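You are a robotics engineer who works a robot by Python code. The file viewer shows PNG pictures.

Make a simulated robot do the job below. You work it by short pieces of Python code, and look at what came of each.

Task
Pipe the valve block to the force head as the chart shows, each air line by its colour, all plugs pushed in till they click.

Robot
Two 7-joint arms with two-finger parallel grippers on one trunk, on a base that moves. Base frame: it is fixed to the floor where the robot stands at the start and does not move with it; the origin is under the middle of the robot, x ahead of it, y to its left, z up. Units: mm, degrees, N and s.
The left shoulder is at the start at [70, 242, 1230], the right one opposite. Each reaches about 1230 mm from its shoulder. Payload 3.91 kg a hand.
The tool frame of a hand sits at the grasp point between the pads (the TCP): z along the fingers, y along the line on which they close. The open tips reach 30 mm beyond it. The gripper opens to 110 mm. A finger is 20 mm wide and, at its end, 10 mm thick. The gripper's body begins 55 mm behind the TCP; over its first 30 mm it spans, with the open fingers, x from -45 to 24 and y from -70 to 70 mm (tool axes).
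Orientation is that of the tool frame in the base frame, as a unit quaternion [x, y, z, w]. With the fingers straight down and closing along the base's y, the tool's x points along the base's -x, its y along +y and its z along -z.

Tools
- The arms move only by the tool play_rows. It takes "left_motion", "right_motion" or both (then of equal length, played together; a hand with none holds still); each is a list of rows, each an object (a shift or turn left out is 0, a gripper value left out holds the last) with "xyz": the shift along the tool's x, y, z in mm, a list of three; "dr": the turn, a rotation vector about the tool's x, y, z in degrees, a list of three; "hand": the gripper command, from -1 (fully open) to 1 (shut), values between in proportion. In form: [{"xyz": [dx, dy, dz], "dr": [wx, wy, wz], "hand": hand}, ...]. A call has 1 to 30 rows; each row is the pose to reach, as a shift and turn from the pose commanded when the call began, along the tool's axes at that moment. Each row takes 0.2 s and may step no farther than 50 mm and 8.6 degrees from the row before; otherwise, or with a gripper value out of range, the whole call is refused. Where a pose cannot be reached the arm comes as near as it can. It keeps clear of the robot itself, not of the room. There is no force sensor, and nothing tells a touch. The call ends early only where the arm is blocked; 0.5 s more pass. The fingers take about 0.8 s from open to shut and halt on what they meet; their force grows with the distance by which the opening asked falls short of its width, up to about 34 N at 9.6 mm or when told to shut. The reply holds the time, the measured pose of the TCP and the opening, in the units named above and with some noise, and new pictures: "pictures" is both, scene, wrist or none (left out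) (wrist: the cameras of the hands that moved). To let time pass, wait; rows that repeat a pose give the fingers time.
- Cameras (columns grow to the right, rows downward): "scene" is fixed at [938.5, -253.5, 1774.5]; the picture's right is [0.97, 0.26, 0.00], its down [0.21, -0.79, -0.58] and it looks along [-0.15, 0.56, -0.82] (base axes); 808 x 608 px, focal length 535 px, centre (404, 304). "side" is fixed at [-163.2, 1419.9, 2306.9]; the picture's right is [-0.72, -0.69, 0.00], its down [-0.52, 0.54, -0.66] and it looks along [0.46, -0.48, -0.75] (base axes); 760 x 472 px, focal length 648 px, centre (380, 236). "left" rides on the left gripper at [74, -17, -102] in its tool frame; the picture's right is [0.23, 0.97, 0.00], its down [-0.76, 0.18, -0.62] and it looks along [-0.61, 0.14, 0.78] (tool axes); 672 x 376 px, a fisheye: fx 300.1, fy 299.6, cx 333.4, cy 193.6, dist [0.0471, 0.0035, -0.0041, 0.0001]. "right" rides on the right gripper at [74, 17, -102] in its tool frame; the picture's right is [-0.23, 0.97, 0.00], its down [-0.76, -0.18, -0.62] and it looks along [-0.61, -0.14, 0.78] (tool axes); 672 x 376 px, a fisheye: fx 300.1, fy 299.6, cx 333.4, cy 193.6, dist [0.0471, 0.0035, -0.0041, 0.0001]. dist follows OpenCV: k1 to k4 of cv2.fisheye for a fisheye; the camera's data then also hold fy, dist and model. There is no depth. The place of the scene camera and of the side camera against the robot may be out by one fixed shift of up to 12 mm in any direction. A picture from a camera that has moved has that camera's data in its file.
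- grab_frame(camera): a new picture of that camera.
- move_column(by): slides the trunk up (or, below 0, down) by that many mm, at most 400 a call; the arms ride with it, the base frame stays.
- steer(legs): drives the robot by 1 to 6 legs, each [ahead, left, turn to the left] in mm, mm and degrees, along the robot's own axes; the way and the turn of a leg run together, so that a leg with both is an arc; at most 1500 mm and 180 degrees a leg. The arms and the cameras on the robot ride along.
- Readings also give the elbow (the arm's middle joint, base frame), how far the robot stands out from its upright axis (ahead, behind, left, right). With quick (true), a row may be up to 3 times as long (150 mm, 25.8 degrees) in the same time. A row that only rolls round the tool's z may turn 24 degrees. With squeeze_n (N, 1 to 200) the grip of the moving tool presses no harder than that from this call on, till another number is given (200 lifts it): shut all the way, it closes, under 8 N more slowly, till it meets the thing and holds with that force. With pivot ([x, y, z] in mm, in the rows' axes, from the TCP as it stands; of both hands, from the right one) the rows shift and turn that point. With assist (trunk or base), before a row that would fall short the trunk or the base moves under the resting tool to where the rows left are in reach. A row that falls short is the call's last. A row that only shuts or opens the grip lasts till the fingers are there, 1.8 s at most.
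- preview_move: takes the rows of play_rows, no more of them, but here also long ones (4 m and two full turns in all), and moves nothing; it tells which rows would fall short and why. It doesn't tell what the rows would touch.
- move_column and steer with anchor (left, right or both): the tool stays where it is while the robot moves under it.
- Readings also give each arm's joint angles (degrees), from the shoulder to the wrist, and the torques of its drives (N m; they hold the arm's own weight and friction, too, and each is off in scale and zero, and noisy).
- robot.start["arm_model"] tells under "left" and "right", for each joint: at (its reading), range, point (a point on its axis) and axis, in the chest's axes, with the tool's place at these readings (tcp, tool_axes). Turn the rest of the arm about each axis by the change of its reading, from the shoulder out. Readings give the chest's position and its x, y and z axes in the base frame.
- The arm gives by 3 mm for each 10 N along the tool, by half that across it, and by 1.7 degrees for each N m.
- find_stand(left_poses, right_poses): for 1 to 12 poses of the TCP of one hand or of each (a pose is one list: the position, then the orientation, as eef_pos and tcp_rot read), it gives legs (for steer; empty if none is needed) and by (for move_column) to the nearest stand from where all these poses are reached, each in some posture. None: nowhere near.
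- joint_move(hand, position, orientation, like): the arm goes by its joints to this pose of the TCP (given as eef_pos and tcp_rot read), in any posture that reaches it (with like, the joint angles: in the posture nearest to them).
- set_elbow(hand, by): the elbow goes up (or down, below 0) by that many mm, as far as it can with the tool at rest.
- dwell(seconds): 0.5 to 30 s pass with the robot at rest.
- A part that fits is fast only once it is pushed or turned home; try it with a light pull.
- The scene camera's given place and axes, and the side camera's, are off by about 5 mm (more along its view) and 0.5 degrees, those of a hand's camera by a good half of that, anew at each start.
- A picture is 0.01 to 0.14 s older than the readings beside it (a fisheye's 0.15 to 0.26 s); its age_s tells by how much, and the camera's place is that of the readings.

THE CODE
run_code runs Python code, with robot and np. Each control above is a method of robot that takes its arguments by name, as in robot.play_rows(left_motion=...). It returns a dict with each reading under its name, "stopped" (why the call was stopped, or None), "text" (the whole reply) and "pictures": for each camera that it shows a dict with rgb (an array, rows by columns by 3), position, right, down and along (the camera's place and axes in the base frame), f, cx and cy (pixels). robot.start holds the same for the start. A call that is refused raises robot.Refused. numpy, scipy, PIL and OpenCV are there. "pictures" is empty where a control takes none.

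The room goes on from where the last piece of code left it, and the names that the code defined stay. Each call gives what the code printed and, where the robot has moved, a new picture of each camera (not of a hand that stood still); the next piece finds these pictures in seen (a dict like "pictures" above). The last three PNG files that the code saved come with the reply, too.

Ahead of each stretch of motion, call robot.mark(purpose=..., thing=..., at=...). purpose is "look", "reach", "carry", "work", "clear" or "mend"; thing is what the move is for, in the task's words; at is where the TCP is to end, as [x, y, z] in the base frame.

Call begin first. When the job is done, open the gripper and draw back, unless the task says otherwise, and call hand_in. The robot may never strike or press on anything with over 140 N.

Request:
begin()

```text
The code runs in /workdir/runs/start0.
t: 0.0
left_eef_pos: [560.9, 537.0, 1182.0]
left_tcp_rot: [0.001, 1.0, 0.0, -0.001]
left_grip_width: 110.1
left_joint angles: [38.9, 79.2, -15.4, 120.6, 94.7, -114.7, 36.6]
left_joint torques: [30.33, 43.21, 12.45, -6.07, -0.29, 0.43, -0.31]
left_elbow: [166.9, 771.3, 1165.9]
right_eef_pos: [537.4, 79.0, 1132.0]
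right_tcp_rot: [0.001, 1.0, -0.001, -0.001]
right_grip_width: 110.3
right_joint angles: [88.3, 22.0, -76.6, 122.7, -84.7, 101.5, -78.9]
right_joint torques: [41.97, 1.75, 17.19, 1.35, -0.12, 0.09, 0.35]
right_elbow: [585.3, -413.5, 1226.9]
trunk travel left (down, up): [-675.0, 265.0]
robot x, y, heading: [2.1, 0.8, -0.1]
stands out: [667.0, 270.0, 868.0, 487.0]
chest position: [10.0, 5.1, 1229.8]
chest axes: [[1.0, 0.0, -0.0079], [0.0, 1.0, -0.0039], [0.0079, 0.0039, 1.0]]
at 0 s; pictures: scene, right, left, side
```

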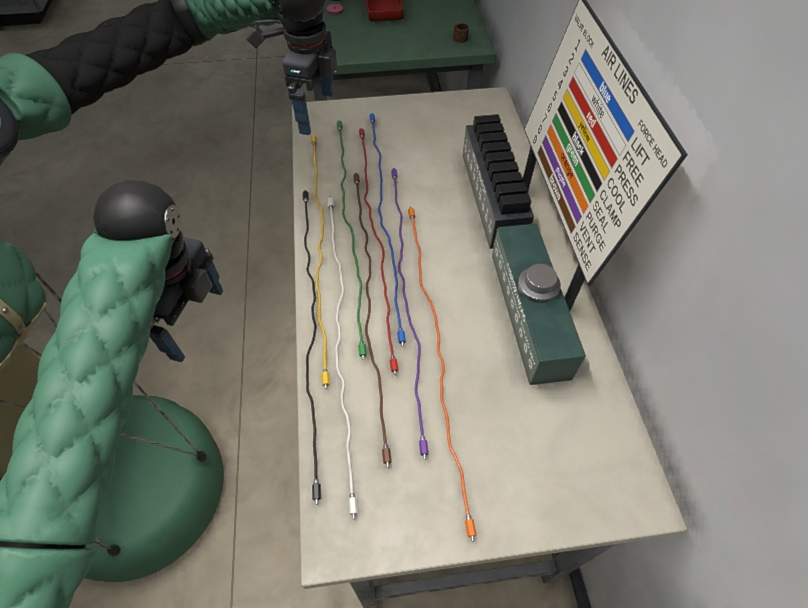

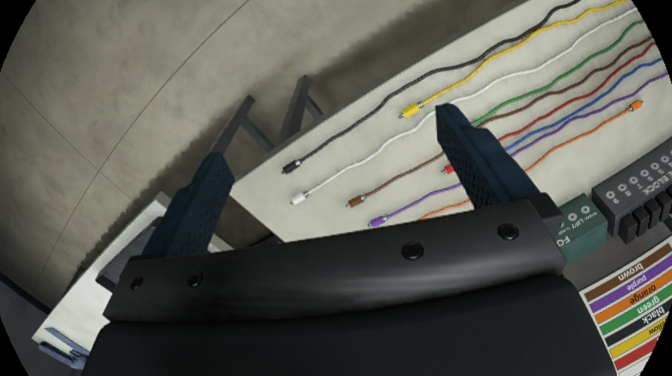

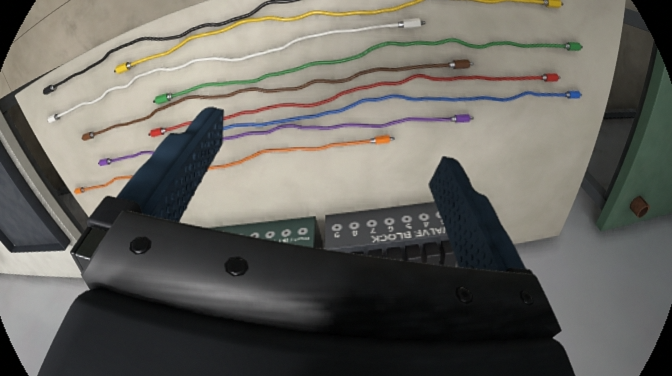

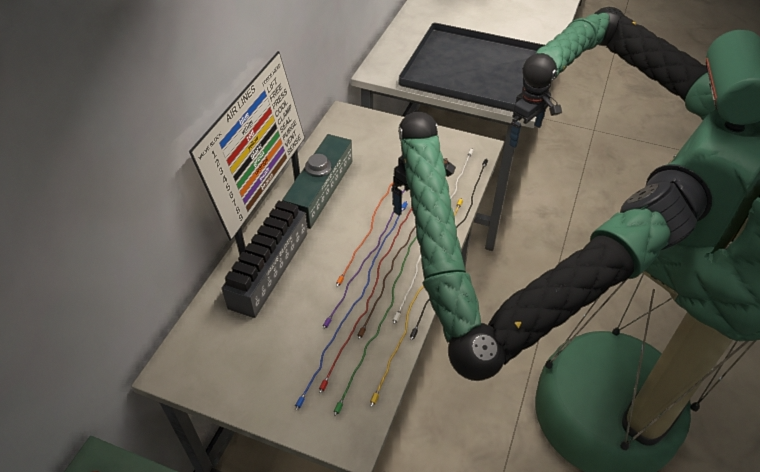

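```python
from PIL import Image
import cv2, json
S=robot.start
print(S.keys())
print(S['text'])
for k,v in S['pictures'].items():
    print(k,{a:(b if a!='rgb' else b.shape) for a,b in v.items()})
print(json.dumps(S['arm_model'],default=str))
def crop(img,box,s,name):
    im=Image.fromarray(img).crop(box); im=im.resize((im.width*s,im.height*s),Image.BICUBIC); im.save(name)
P=S['pictures']
crop(P['scene']['rgb'],(440,0,700,400),4,'a.png')
crop(P['side']['rgb'],(180,40,380,330),5,'b.png')
crop(P['left']['rgb'],(170,170,500,290),4,'c.png')
```

```text
dict_keys(['stopped', 'text', 't', 'left_eef_pos', 'left_tcp_rot', 'left_grip_width', 'left_joint angles', 'left_joint torques', 'left_elbow', 'right_eef_pos', 'right_tcp_rot', 'right_grip_width', 'right_joint angles', 'right_joint torques', 'right_elbow', 'trunk travel left (down, up)', 'robot x, y, heading', 'stands out', 'chest position', 'chest axes', 'pictures', 'arm_model'])
t: 0.0
left_eef_pos: [560.9, 537.0, 1182.0]
left_tcp_rot: [0.001, 1.0, 0.0, -0.001]
left_grip_width: 110.1
left_joint angles: [38.9, 79.2, -15.4, 120.6, 94.7, -114.7, 36.6]
left_joint torques: [30.33, 43.21, 12.45, -6.07, -0.29, 0.43, -0.31]
left_elbow: [166.9, 771.3, 1165.9]
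right_eef_pos: [537.4, 79.0, 1132.0]
right_tcp_rot: [0.001, 1.0, -0.001, -0.001]
right_grip_width: 110.3
right_joint angles: [88.3, 22.0, -76.6, 122.7, -84.7, 101.5, -78.9]
right_joint torques: [41.97, 1.75, 17.19, 1.35, -0.12, 0.09, 0.35]
right_elbow: [585.3, -413.5, 1226.9]
trunk travel left (down, up): [-675.0, 265.0]
robot x, y, heading: [2.1, 0.8, -0.1]
stands out: [667.0, 270.0, 868.0, 487.0]
chest position: [10.0, 5.1, 1229.8]
chest axes: [[1.0, 0.0, -0.0079], [0.0, 1.0, -0.0039], [0.0079, 0.0039, 1.0]]
scene {'position': array([ 938.5, -253.5, 1774.5]), 'right': array([0.9668, 0.2554, 0.    ]), 'down': array([ 0.2088, -0.7904, -0.5759]), 'along': array([-0.1471,  0.5568, -0.8175]), 'f': 535.2, 'cx': 404.0, 'cy': 304.0, 'age_s': 0.033, 'rgb': (608, 808, 3)}
right {'position': array([ 464.3,   96.1, 1234. ]), 'right': array([ 0.2265,  0.974 , -0.002 ]), 'down': array([ 0.7623, -0.176 ,  0.6229]), 'along': array([ 0.6063, -0.1426, -0.7823]), 'f': 300.1, 'cx': 333.4, 'cy': 193.6, 'fy': 299.6, 'dist': array([ 0.0471,  0.0035, -0.0041,  0.0001]), 'model': 'fisheye', 'age_s': 0.241, 'rgb': (376, 672, 3)}
left {'position': array([ 488. ,  518. , 1284.9]), 'right': array([-0.2271,  0.9739,  0.0013]), 'down': array([0.7633, 0.1771, 0.6213]), 'along': array([ 0.6049,  0.1421, -0.7835]), 'f': 300.1, 'cx': 333.4, 'cy': 193.6, 'fy': 299.6, 'dist': array([ 0.0471,  0.0035, -0.0041,  0.0001]), 'model': 'fisheye', 'age_s': 0.224, 'rgb': (376, 672, 3)}
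side {'position': array([-163.2, 1419.9, 2306.9]), 'right': array([-0.7224, -0.6915,  0.    ]), 'down': array([-0.5173,  0.5404, -0.6636]), 'along': array([ 0.4589, -0.4793, -0.7481]), 'f': 648.4, 'cx': 380.0, 'cy': 236.0, 'age_s': 0.029, 'rgb': (472, 760, 3)}
{"left": {"at": [38.94, 79.2, -15.41, 120.63, 94.65, -114.73, 36.64], "range": [[-66.0, 170.0], [-23.0, 147.0], [-147.0, 147.0], [2.0, 144.0], [-164.0, 164.0], [-115.0, 115.0], [-172.0, 172.0]], "point": [[60.3, 151.1, 1.8], [60.3, 237.7, 2.2], [79.6, 397.2, -20.7], [158.4, 767.3, -58.9], [294.9, 710.7, 12.2], [540.4, 525.7, 156.3], [541.1, 526.1, 101.3]], "axis": [[0.0, -1.0, -0.0039], [0.7728, -0.0025, 0.6346], [-0.1189, -0.9828, 0.141], [0.3957, -0.1772, -0.9011], [-0.723, 0.5449, -0.4246], [-0.5965, -0.8025, -0.0141], [-0.014, -0.0072, 0.9999]], "slides": [false, false, false, false, false, false, false], "tcp": [543.0, 527.1, -33.7], "tool_axes": [[-0.9999, -0.0002, -0.014], [-0.0003, 1.0, 0.0072], [0.014, 0.0072, -0.9999]]}, "right": {"at": [88.35, 22.01, -76.6, 122.72, -84.75, 101.5, -78.93], "range": [[-66.0, 170.0], [-23.0, 147.0], [-147.0, 147.0], [2.0, 144.0], [-164.0, 164.0], [-115.0, 115.0], [-172.0, 172.0]], "point": [[60.3, -160.7, 0.6], [60.3, -247.3, 0.3], [210.7, -308.1, -3.1], [575.3, -416.5, -2.6], [581.2, -256.7, 33.7], [516.6, 69.4, 102.5], [517.4, 69.8, 47.5]], "axis": [[0.0, -1.0, -0.0039], [-0.0209, 0.0039, -0.9998], [0.9269, -0.3747, -0.0209], [-0.0664, -0.2186, 0.9735], [-0.1903, 0.9606, 0.2027], [-0.9814, -0.1911, -0.0158], [0.0149, 0.0064, -0.9999]], "slides": [false, false, false, false, false, false, false], "tcp": [519.5, 70.6, -87.5], "tool_axes": [[-0.9999, 0.0009, -0.0149], [0.0008, 1.0, 0.0064], [0.0149, 0.0064, -0.9999]]}}
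at 0 s; pictures: a.png, b.png, c.png
```

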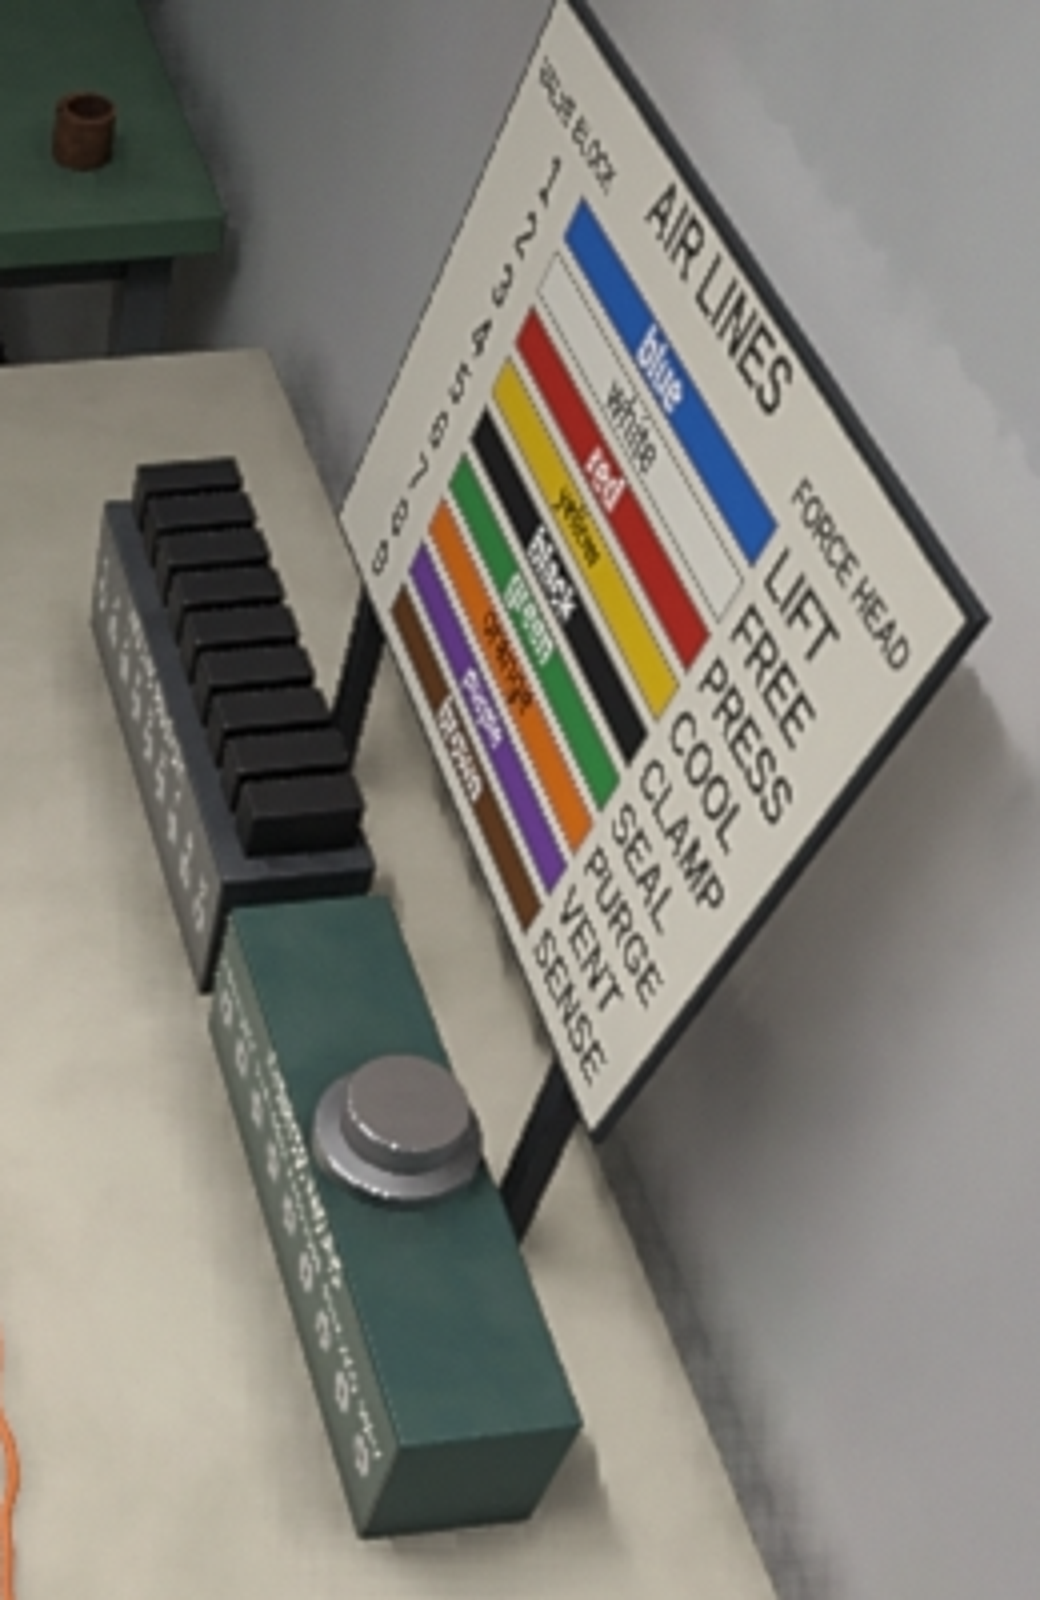

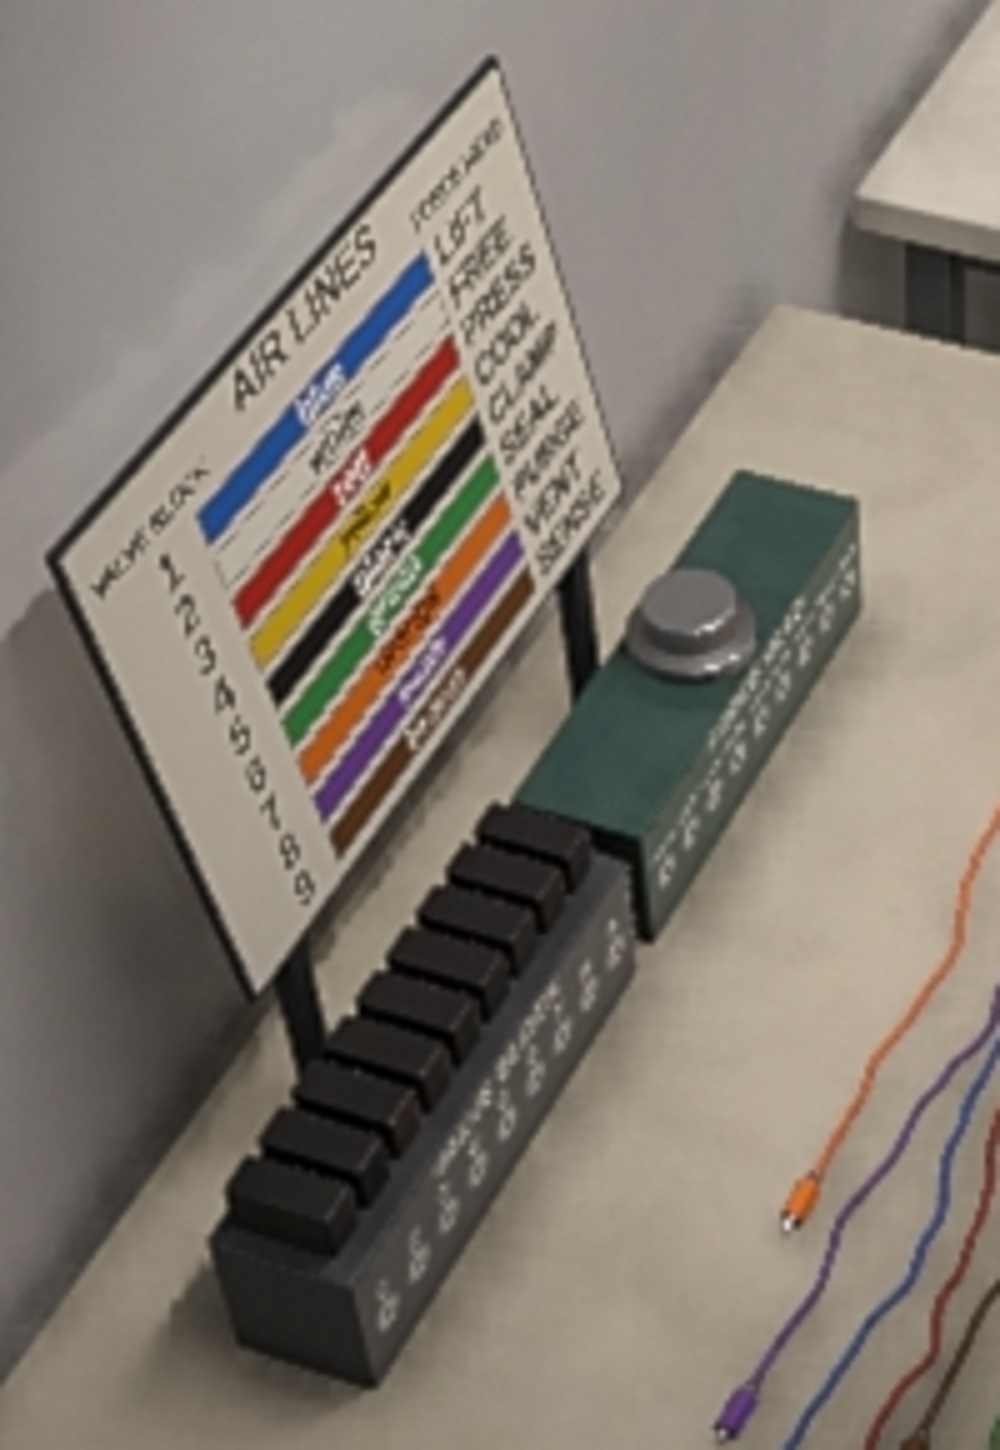

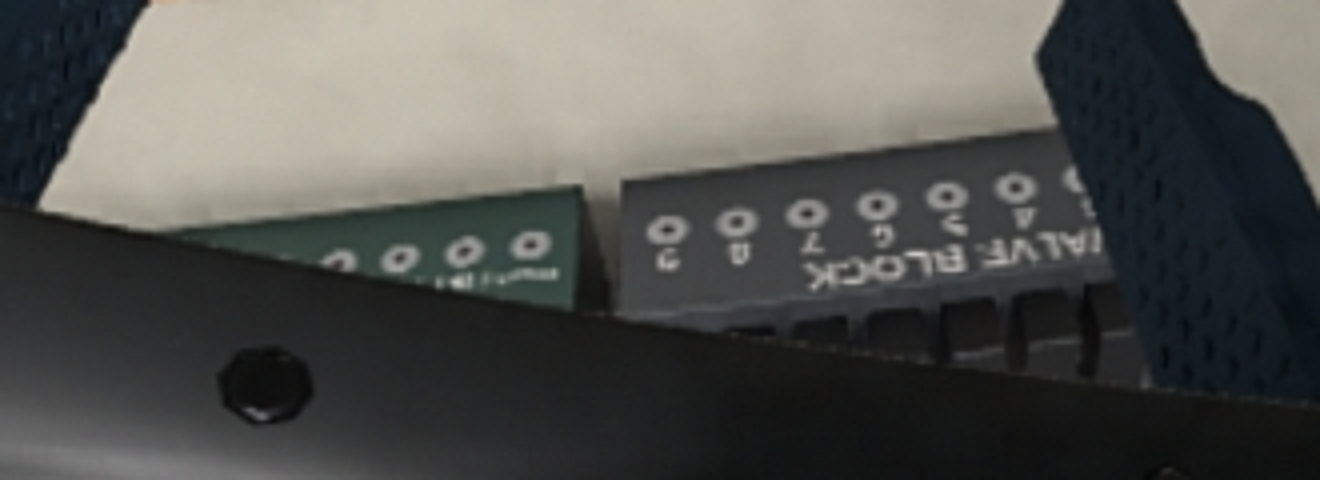

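```python
from scipy.spatial.transform import Rotation as Rot
from scipy.optimize import least_squares
np.set_printoptions(precision=2,suppress=True,linewidth=160)
def camR(c): 
    R=np.array([c['right'],c['down'],c['along']],float)
    u,s,vt=np.linalg.svd(R); return u@vt
def ray(c,uv):
    uv=np.array(uv,float)
    x=(uv[0]-c['cx'])/c['f']; y=(uv[1]-c['cy'])/c.get('fy',c['f'])
    if c.get('model')=='fisheye':
        td=np.hypot(x,y); k=c['dist']; t=td
        for _ in range(20):
            f=t*(1+k[0]*t**2+k[1]*t**4+k[2]*t**6+k[3]*t**8)-td
            t-=f/(1+3*k[0]*t**2+5*k[1]*t**4+7*k[2]*t**6+9*k[3]*t**8)
        d=np.array([x/max(td,1e-9)*np.sin(t),y/max(td,1e-9)*np.sin(t),np.cos(t)])
    else:
        d=np.array([x,y,1.]); d/=np.linalg.norm(d)
    return np.array(c['position'],float),camR(c).T@d
def proj(c,P):
    P=np.atleast_2d(np.array(P,float)); q=(P-c['position'])@camR(c).T
    if c.get('model')=='fisheye':
        r=np.hypot(q[:,0],q[:,1]); t=np.arctan2(r,q[:,2]); k=c['dist']
        td=t*(1+k[0]*t**2+k[1]*t**4+k[2]*t**6+k[3]*t**8); s=td/np.maximum(r,1e-9)
        o=np.c_[c['cx']+c['f']*s*q[:,0],c['cy']+c['fy']*s*q[:,1]]
    else:
        o=np.c_[c['cx']+c['f']*q[:,0]/q[:,2],c['cy']+c['f']*q[:,1]/q[:,2]]
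    return o if len(o)>1 else o[0]
def tri(obs):
    A=np.zeros((3,3));b=np.zeros(3);L=[]
    for c,uv in obs:
        o,d=ray(c,uv);M=np.eye(3)-np.outer(d,d);A+=M;b+=M@o;L.append((o,M))
    p=np.linalg.solve(A,b)
    return p,[round(float(np.linalg.norm(M@(p-o))),1) for o,M in L]
def onz(c,uv,z):
    o,d=ray(c,uv); return o+d*(z-o[2])/d[2]
from PIL import ImageDraw
def zoom(img,box,s,name,grid=10,pts=None,gain=1.0):
    a=np.clip(img.astype(float)*gain,0,255).astype(np.uint8)
    im=Image.fromarray(a).crop(box); im=im.resize((im.width*s,im.height*s),Image.BICUBIC)
    d=ImageDraw.Draw(im)
    if grid:
        for x in range((box[0]//grid+1)*grid,box[2],grid):
            X=(x-box[0]+.5)*s; d.line([X,0,X,6],fill=(255,0,0)); d.text((X+2,6),str(x),fill=(255,0,255))
        for y in range((box[1]//grid+1)*grid,box[3],grid):
            Y=(y-box[1]+.5)*s; d.line([0,Y,6,Y],fill=(255,0,0)); d.text((8,Y-5),str(y),fill=(255,0,255))
    if pts is not None:
        for p in np.atleast_2d(pts):
            X=(p[0]-box[0]+.5)*s;Y=(p[1]-box[1]+.5)*s
            d.line([X-4,Y,X+4,Y],fill=(255,0,255));d.line([X,Y-4,X,Y+4],fill=(255,0,255))
    if name: im.save(name)
    return im
zoom(P['scene']['rgb'],(290,100,430,240),8,'a.png')
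zoom(P['scene']['rgb'],(300,320,490,550),6,'b.png')
zoom(P['side']['rgb'],(280,260,440,425),7,'c.png')
```

```text
at 0 s; pictures: a.png, b.png, c.png
```

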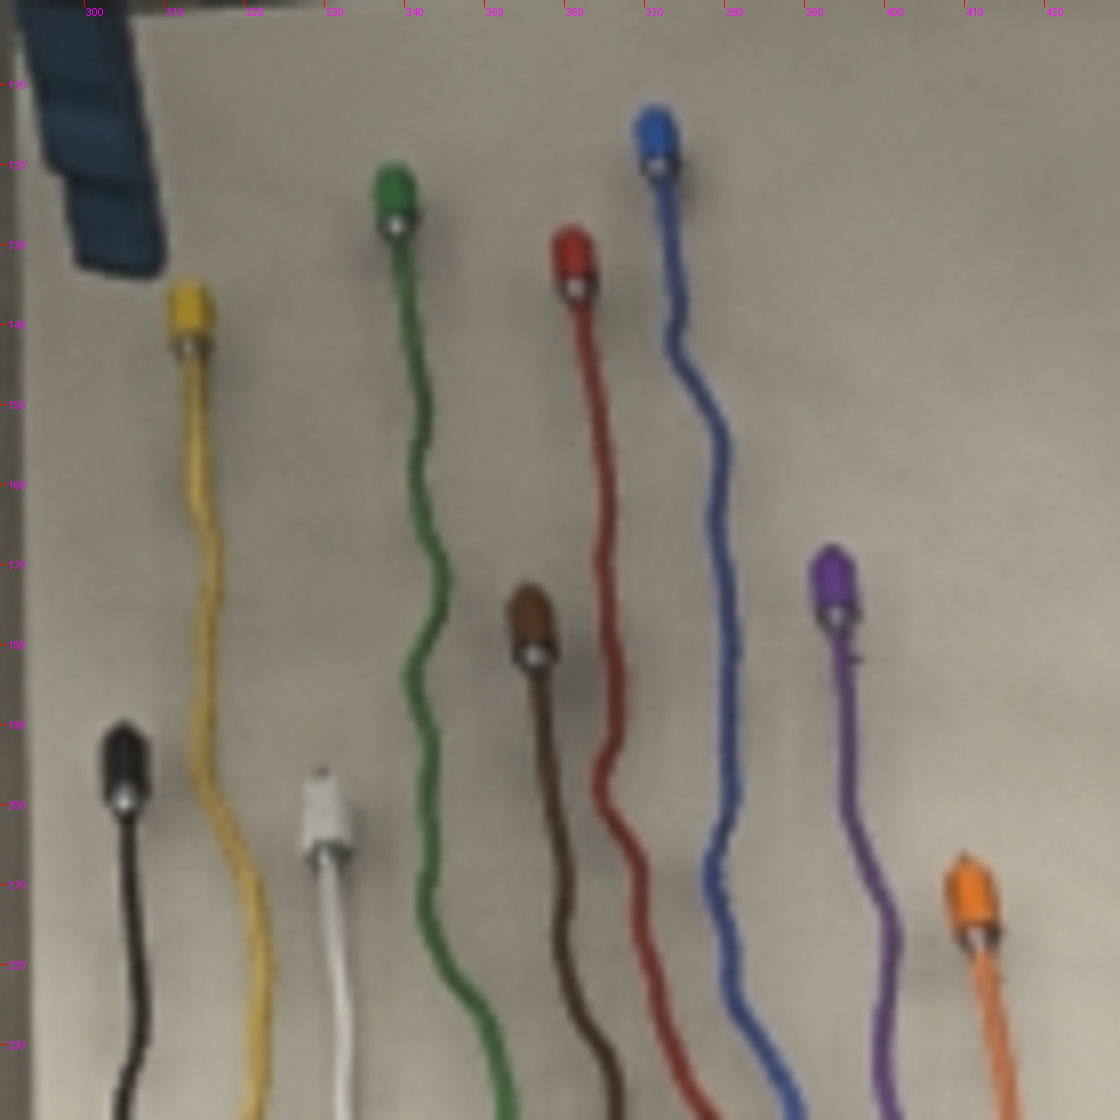

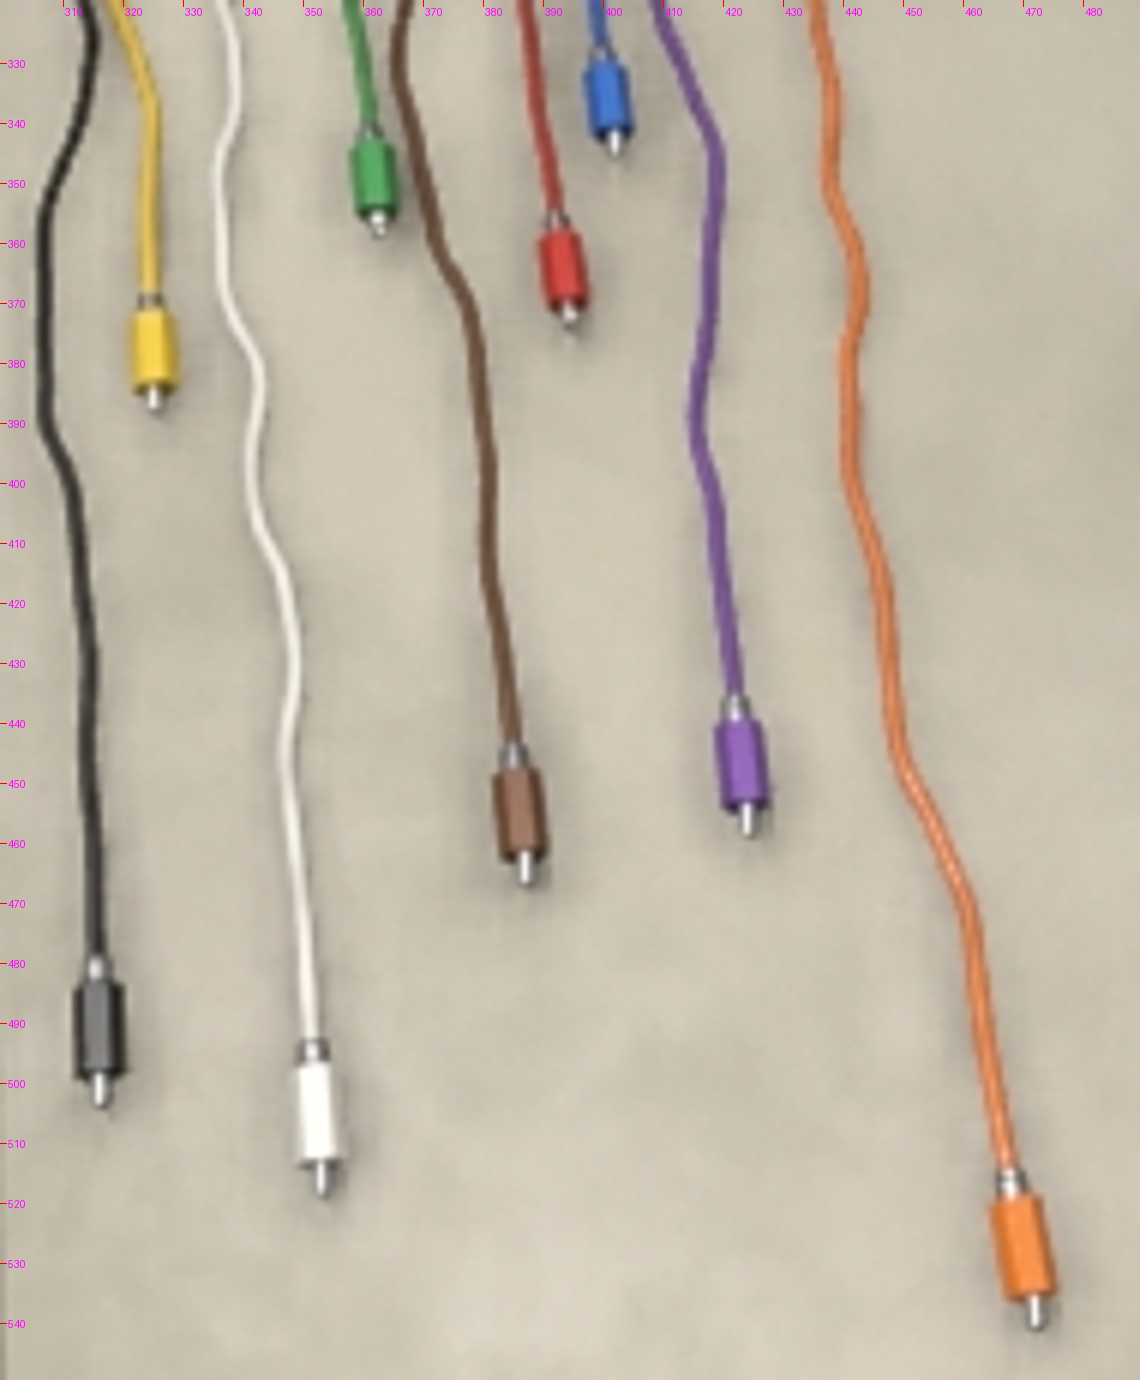

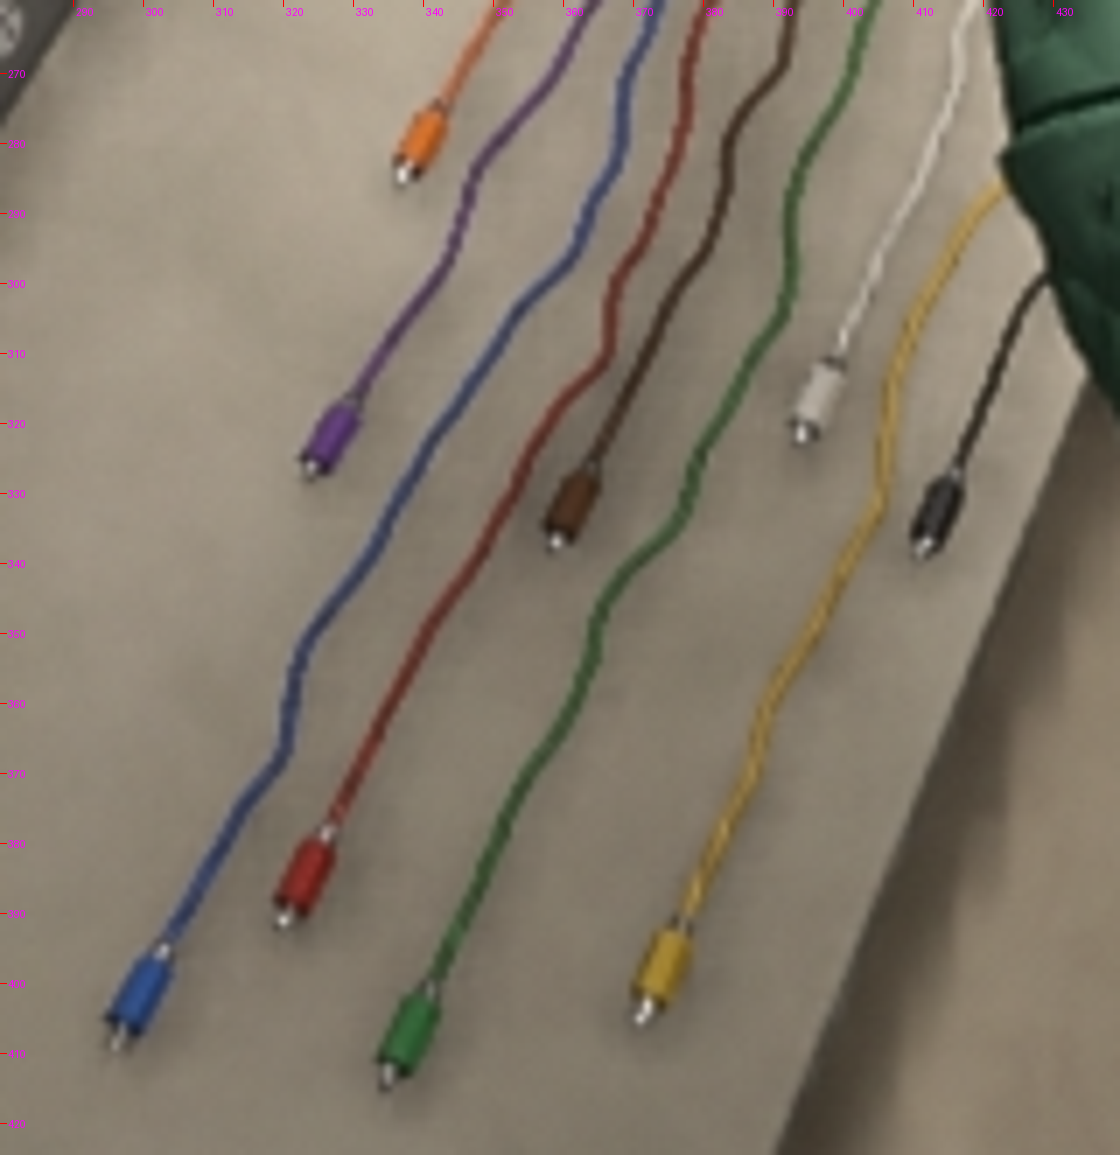

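```python
zoom(P['left']['rgb'],(360,0,600,160),6,'a.png')
zoom(P['left']['rgb'],(30,50,200,210),7,'b.png')
zoom(P['right']['rgb'],(270,80,480,240),6,'c.png')
```

```text
at 0 s; pictures: a.png, b.png, c.png
```

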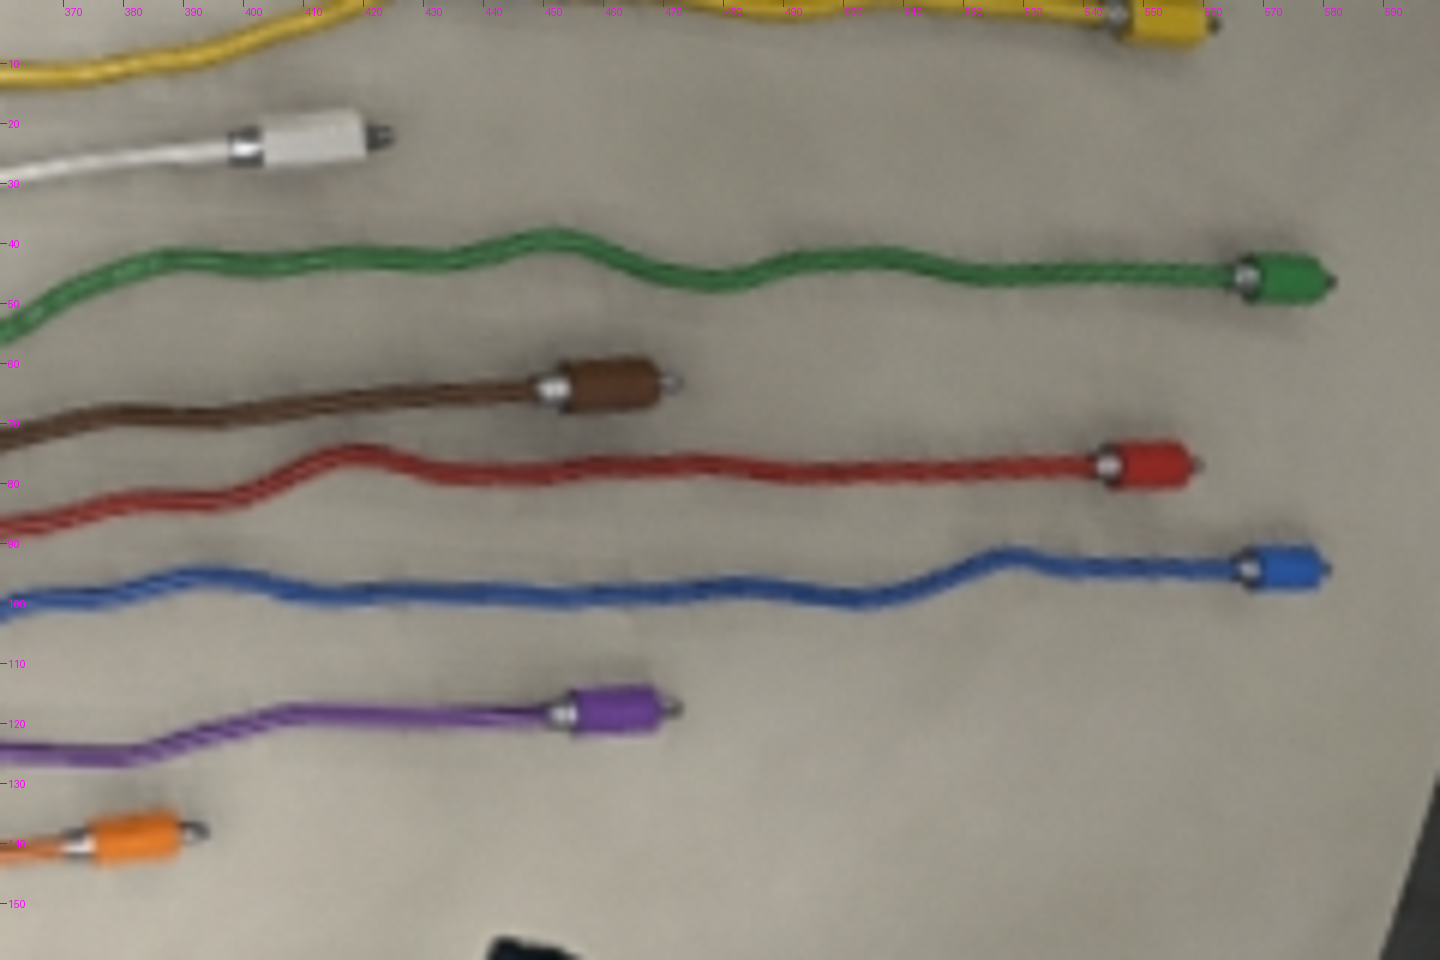

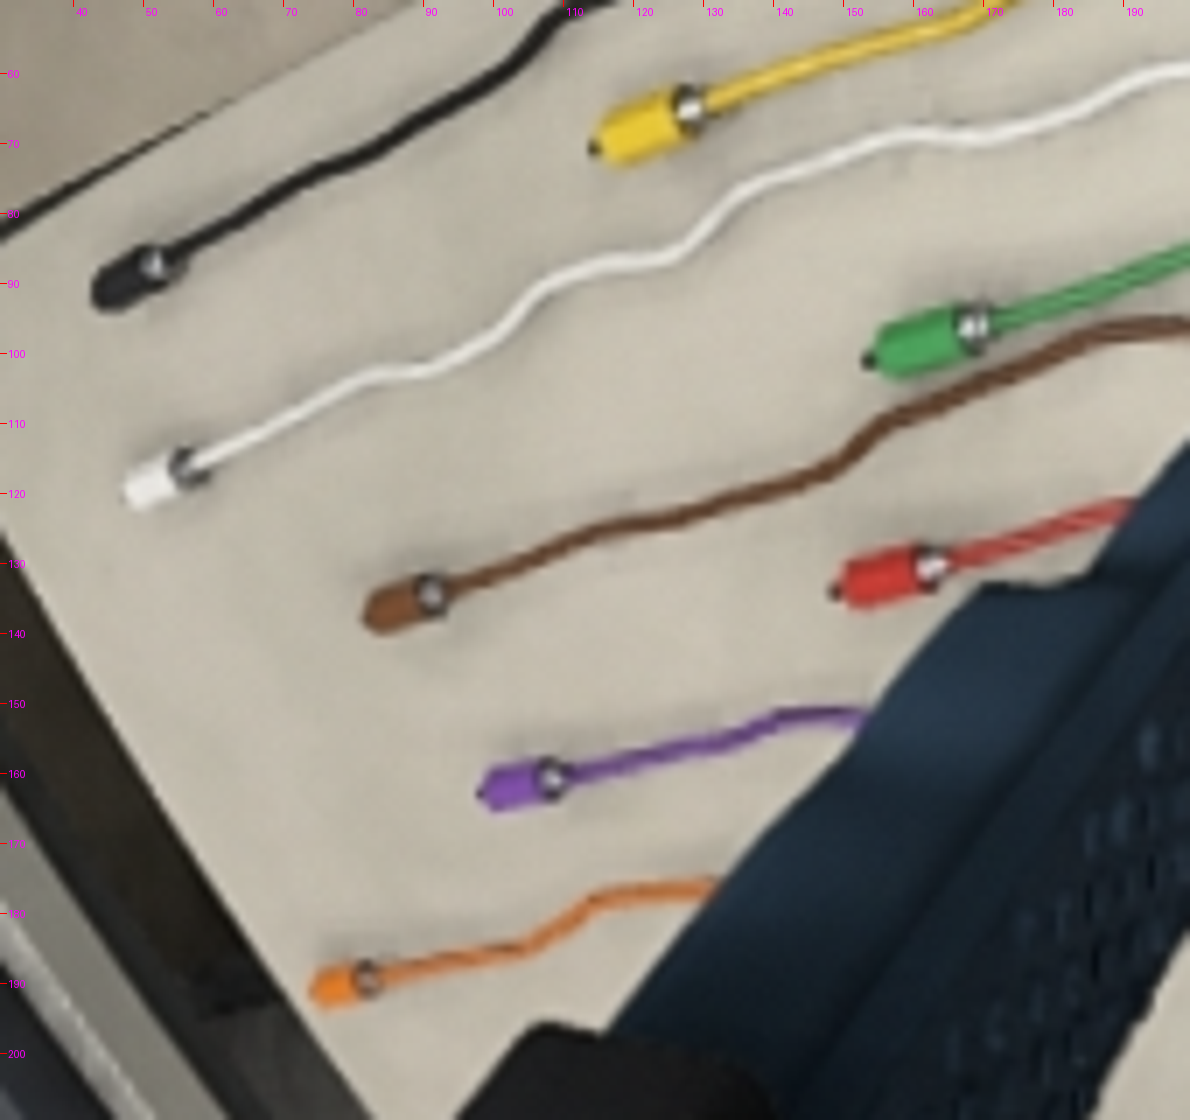

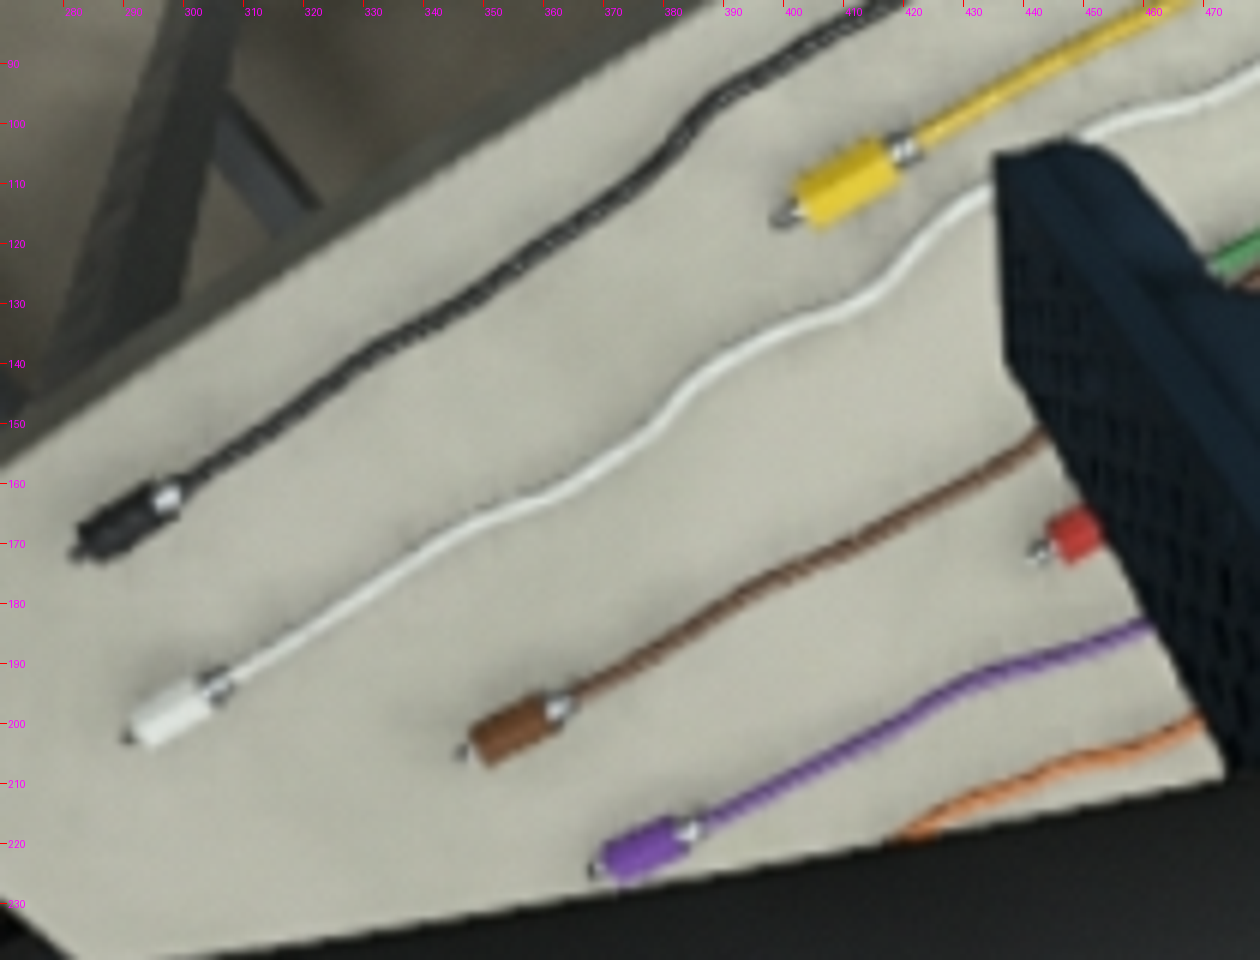

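```python
def Z(box,s): return lambda X,Y:(box[0]+X/s-.5,box[1]+Y/s-.5)
sa=Z((290,100),8); sb=Z((300,320),6); sc=Z((280,260),7); la=Z((360,0),6); lb=Z((30,50),7); rc=Z((270,80),6)
OB={
'yelL':dict(scene=sa(190,318),side=sc(662,970),left=la(1164,20)),
'grnL':dict(scene=sa(395,200),side=sc(409,1035),left=la(1287,279)),
'redL':dict(scene=sa(574,262),side=sc(305,875),left=la(1151,465)),
'bluL':dict(scene=sa(657,140),side=sc(140,995),left=la(1288,568)),
'brnL':dict(scene=sa(532,625),side=sc(573,505),left=la(610,385)),
'purL':dict(scene=sa(833,585),side=sc(331,437),left=la(617,711)),
'orgL':dict(scene=sa(972,900),side=sc(420,143),left=la(134,838)),
'whtL':dict(scene=sa(326,818),side=sc(817,397),left=la(311,141)),
'blkL':dict(scene=sa(125,766),side=sc(937,511)),
'yelR':dict(scene=sb(153,350),left=lb(645,127),right=rc(846,183)),
'grnR':dict(scene=sb(374,175),left=lb(922,340)),
'redR':dict(scene=sb(563,268),left=lb(885,577)),
'bluR':dict(scene=sb(608,100)),
'brnR':dict(scene=sb(520,812),left=lb(402,604),right=rc(514,730)),
'purR':dict(scene=sb(742,762),left=lb(520,785),right=rc(644,848)),
'orgR':dict(scene=sb(1023,1248),left=lb(342,984)),
'whtR':dict(scene=sb(317,1110),left=lb(160,479),right=rc(174,713)),
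'blkR':dict(scene=sb(99,1030),left=lb(128,279),right=rc(122,524)),
}
for k,o in OB.items():
    if len(o)>1: print(k,*tri([(P[c],uv) for c,uv in o.items()]))
```

```text
yelL [382.3  867.5  819.72] [5.1, 2.9, 6.5]
grnL [429.45 948.07 819.15] [5.3, 2.7, 6.8]
redL [501.65 930.51 819.45] [5.4, 3.3, 7.3]
bluL [ 509.64 1004.22  819.26] [5.7, 2.7, 7.2]
brnL [543.94 749.01 819.68] [4.8, 3.8, 7.2]
purL [633.96 792.68 819.45] [5.0, 3.9, 7.5]
orgL [713.56 666.05 818.51] [4.8, 5.2, 8.4]
whtL [508.86 647.23 822.03] [3.5, 4.3, 6.5]
blkL [439.6  657.81 822.95] [1.5, 1.5]
yelR [658.98 176.76 817.08] [7.0, 0.9, 7.3]
grnR [709.05 262.59 821.68] [3.5, 3.5]
redR [781.14 244.94 819.99] [3.6, 3.6]
brnR [817.96  59.52 814.66] [6.2, 1.1, 5.6]
purR [879.41  91.73 813.48] [6.9, 1.0, 6.0]
orgR [989.3  -21.33 813.6 ] [3.8, 3.8]
whtR [785.79 -39.01 815.57] [5.0, 1.8, 5.3]
blkR [717.34 -33.29 815.41] [4.5, 1.5, 5.2]
at 0 s; pictures: none, as the robot has not moved
```

```python
zoom(P['scene']['rgb'],(450,105,590,255),8,'a.png',gain=1.4)
zoom(P['scene']['rgb'],(480,215,600,395),8,'b.png',gain=1.4)
zoom(P['side']['rgb'],(215,125,365,325),7,'c.png',gain=1.4)
```

```text
at 0 s; pictures: a.png, b.png, c.png
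```

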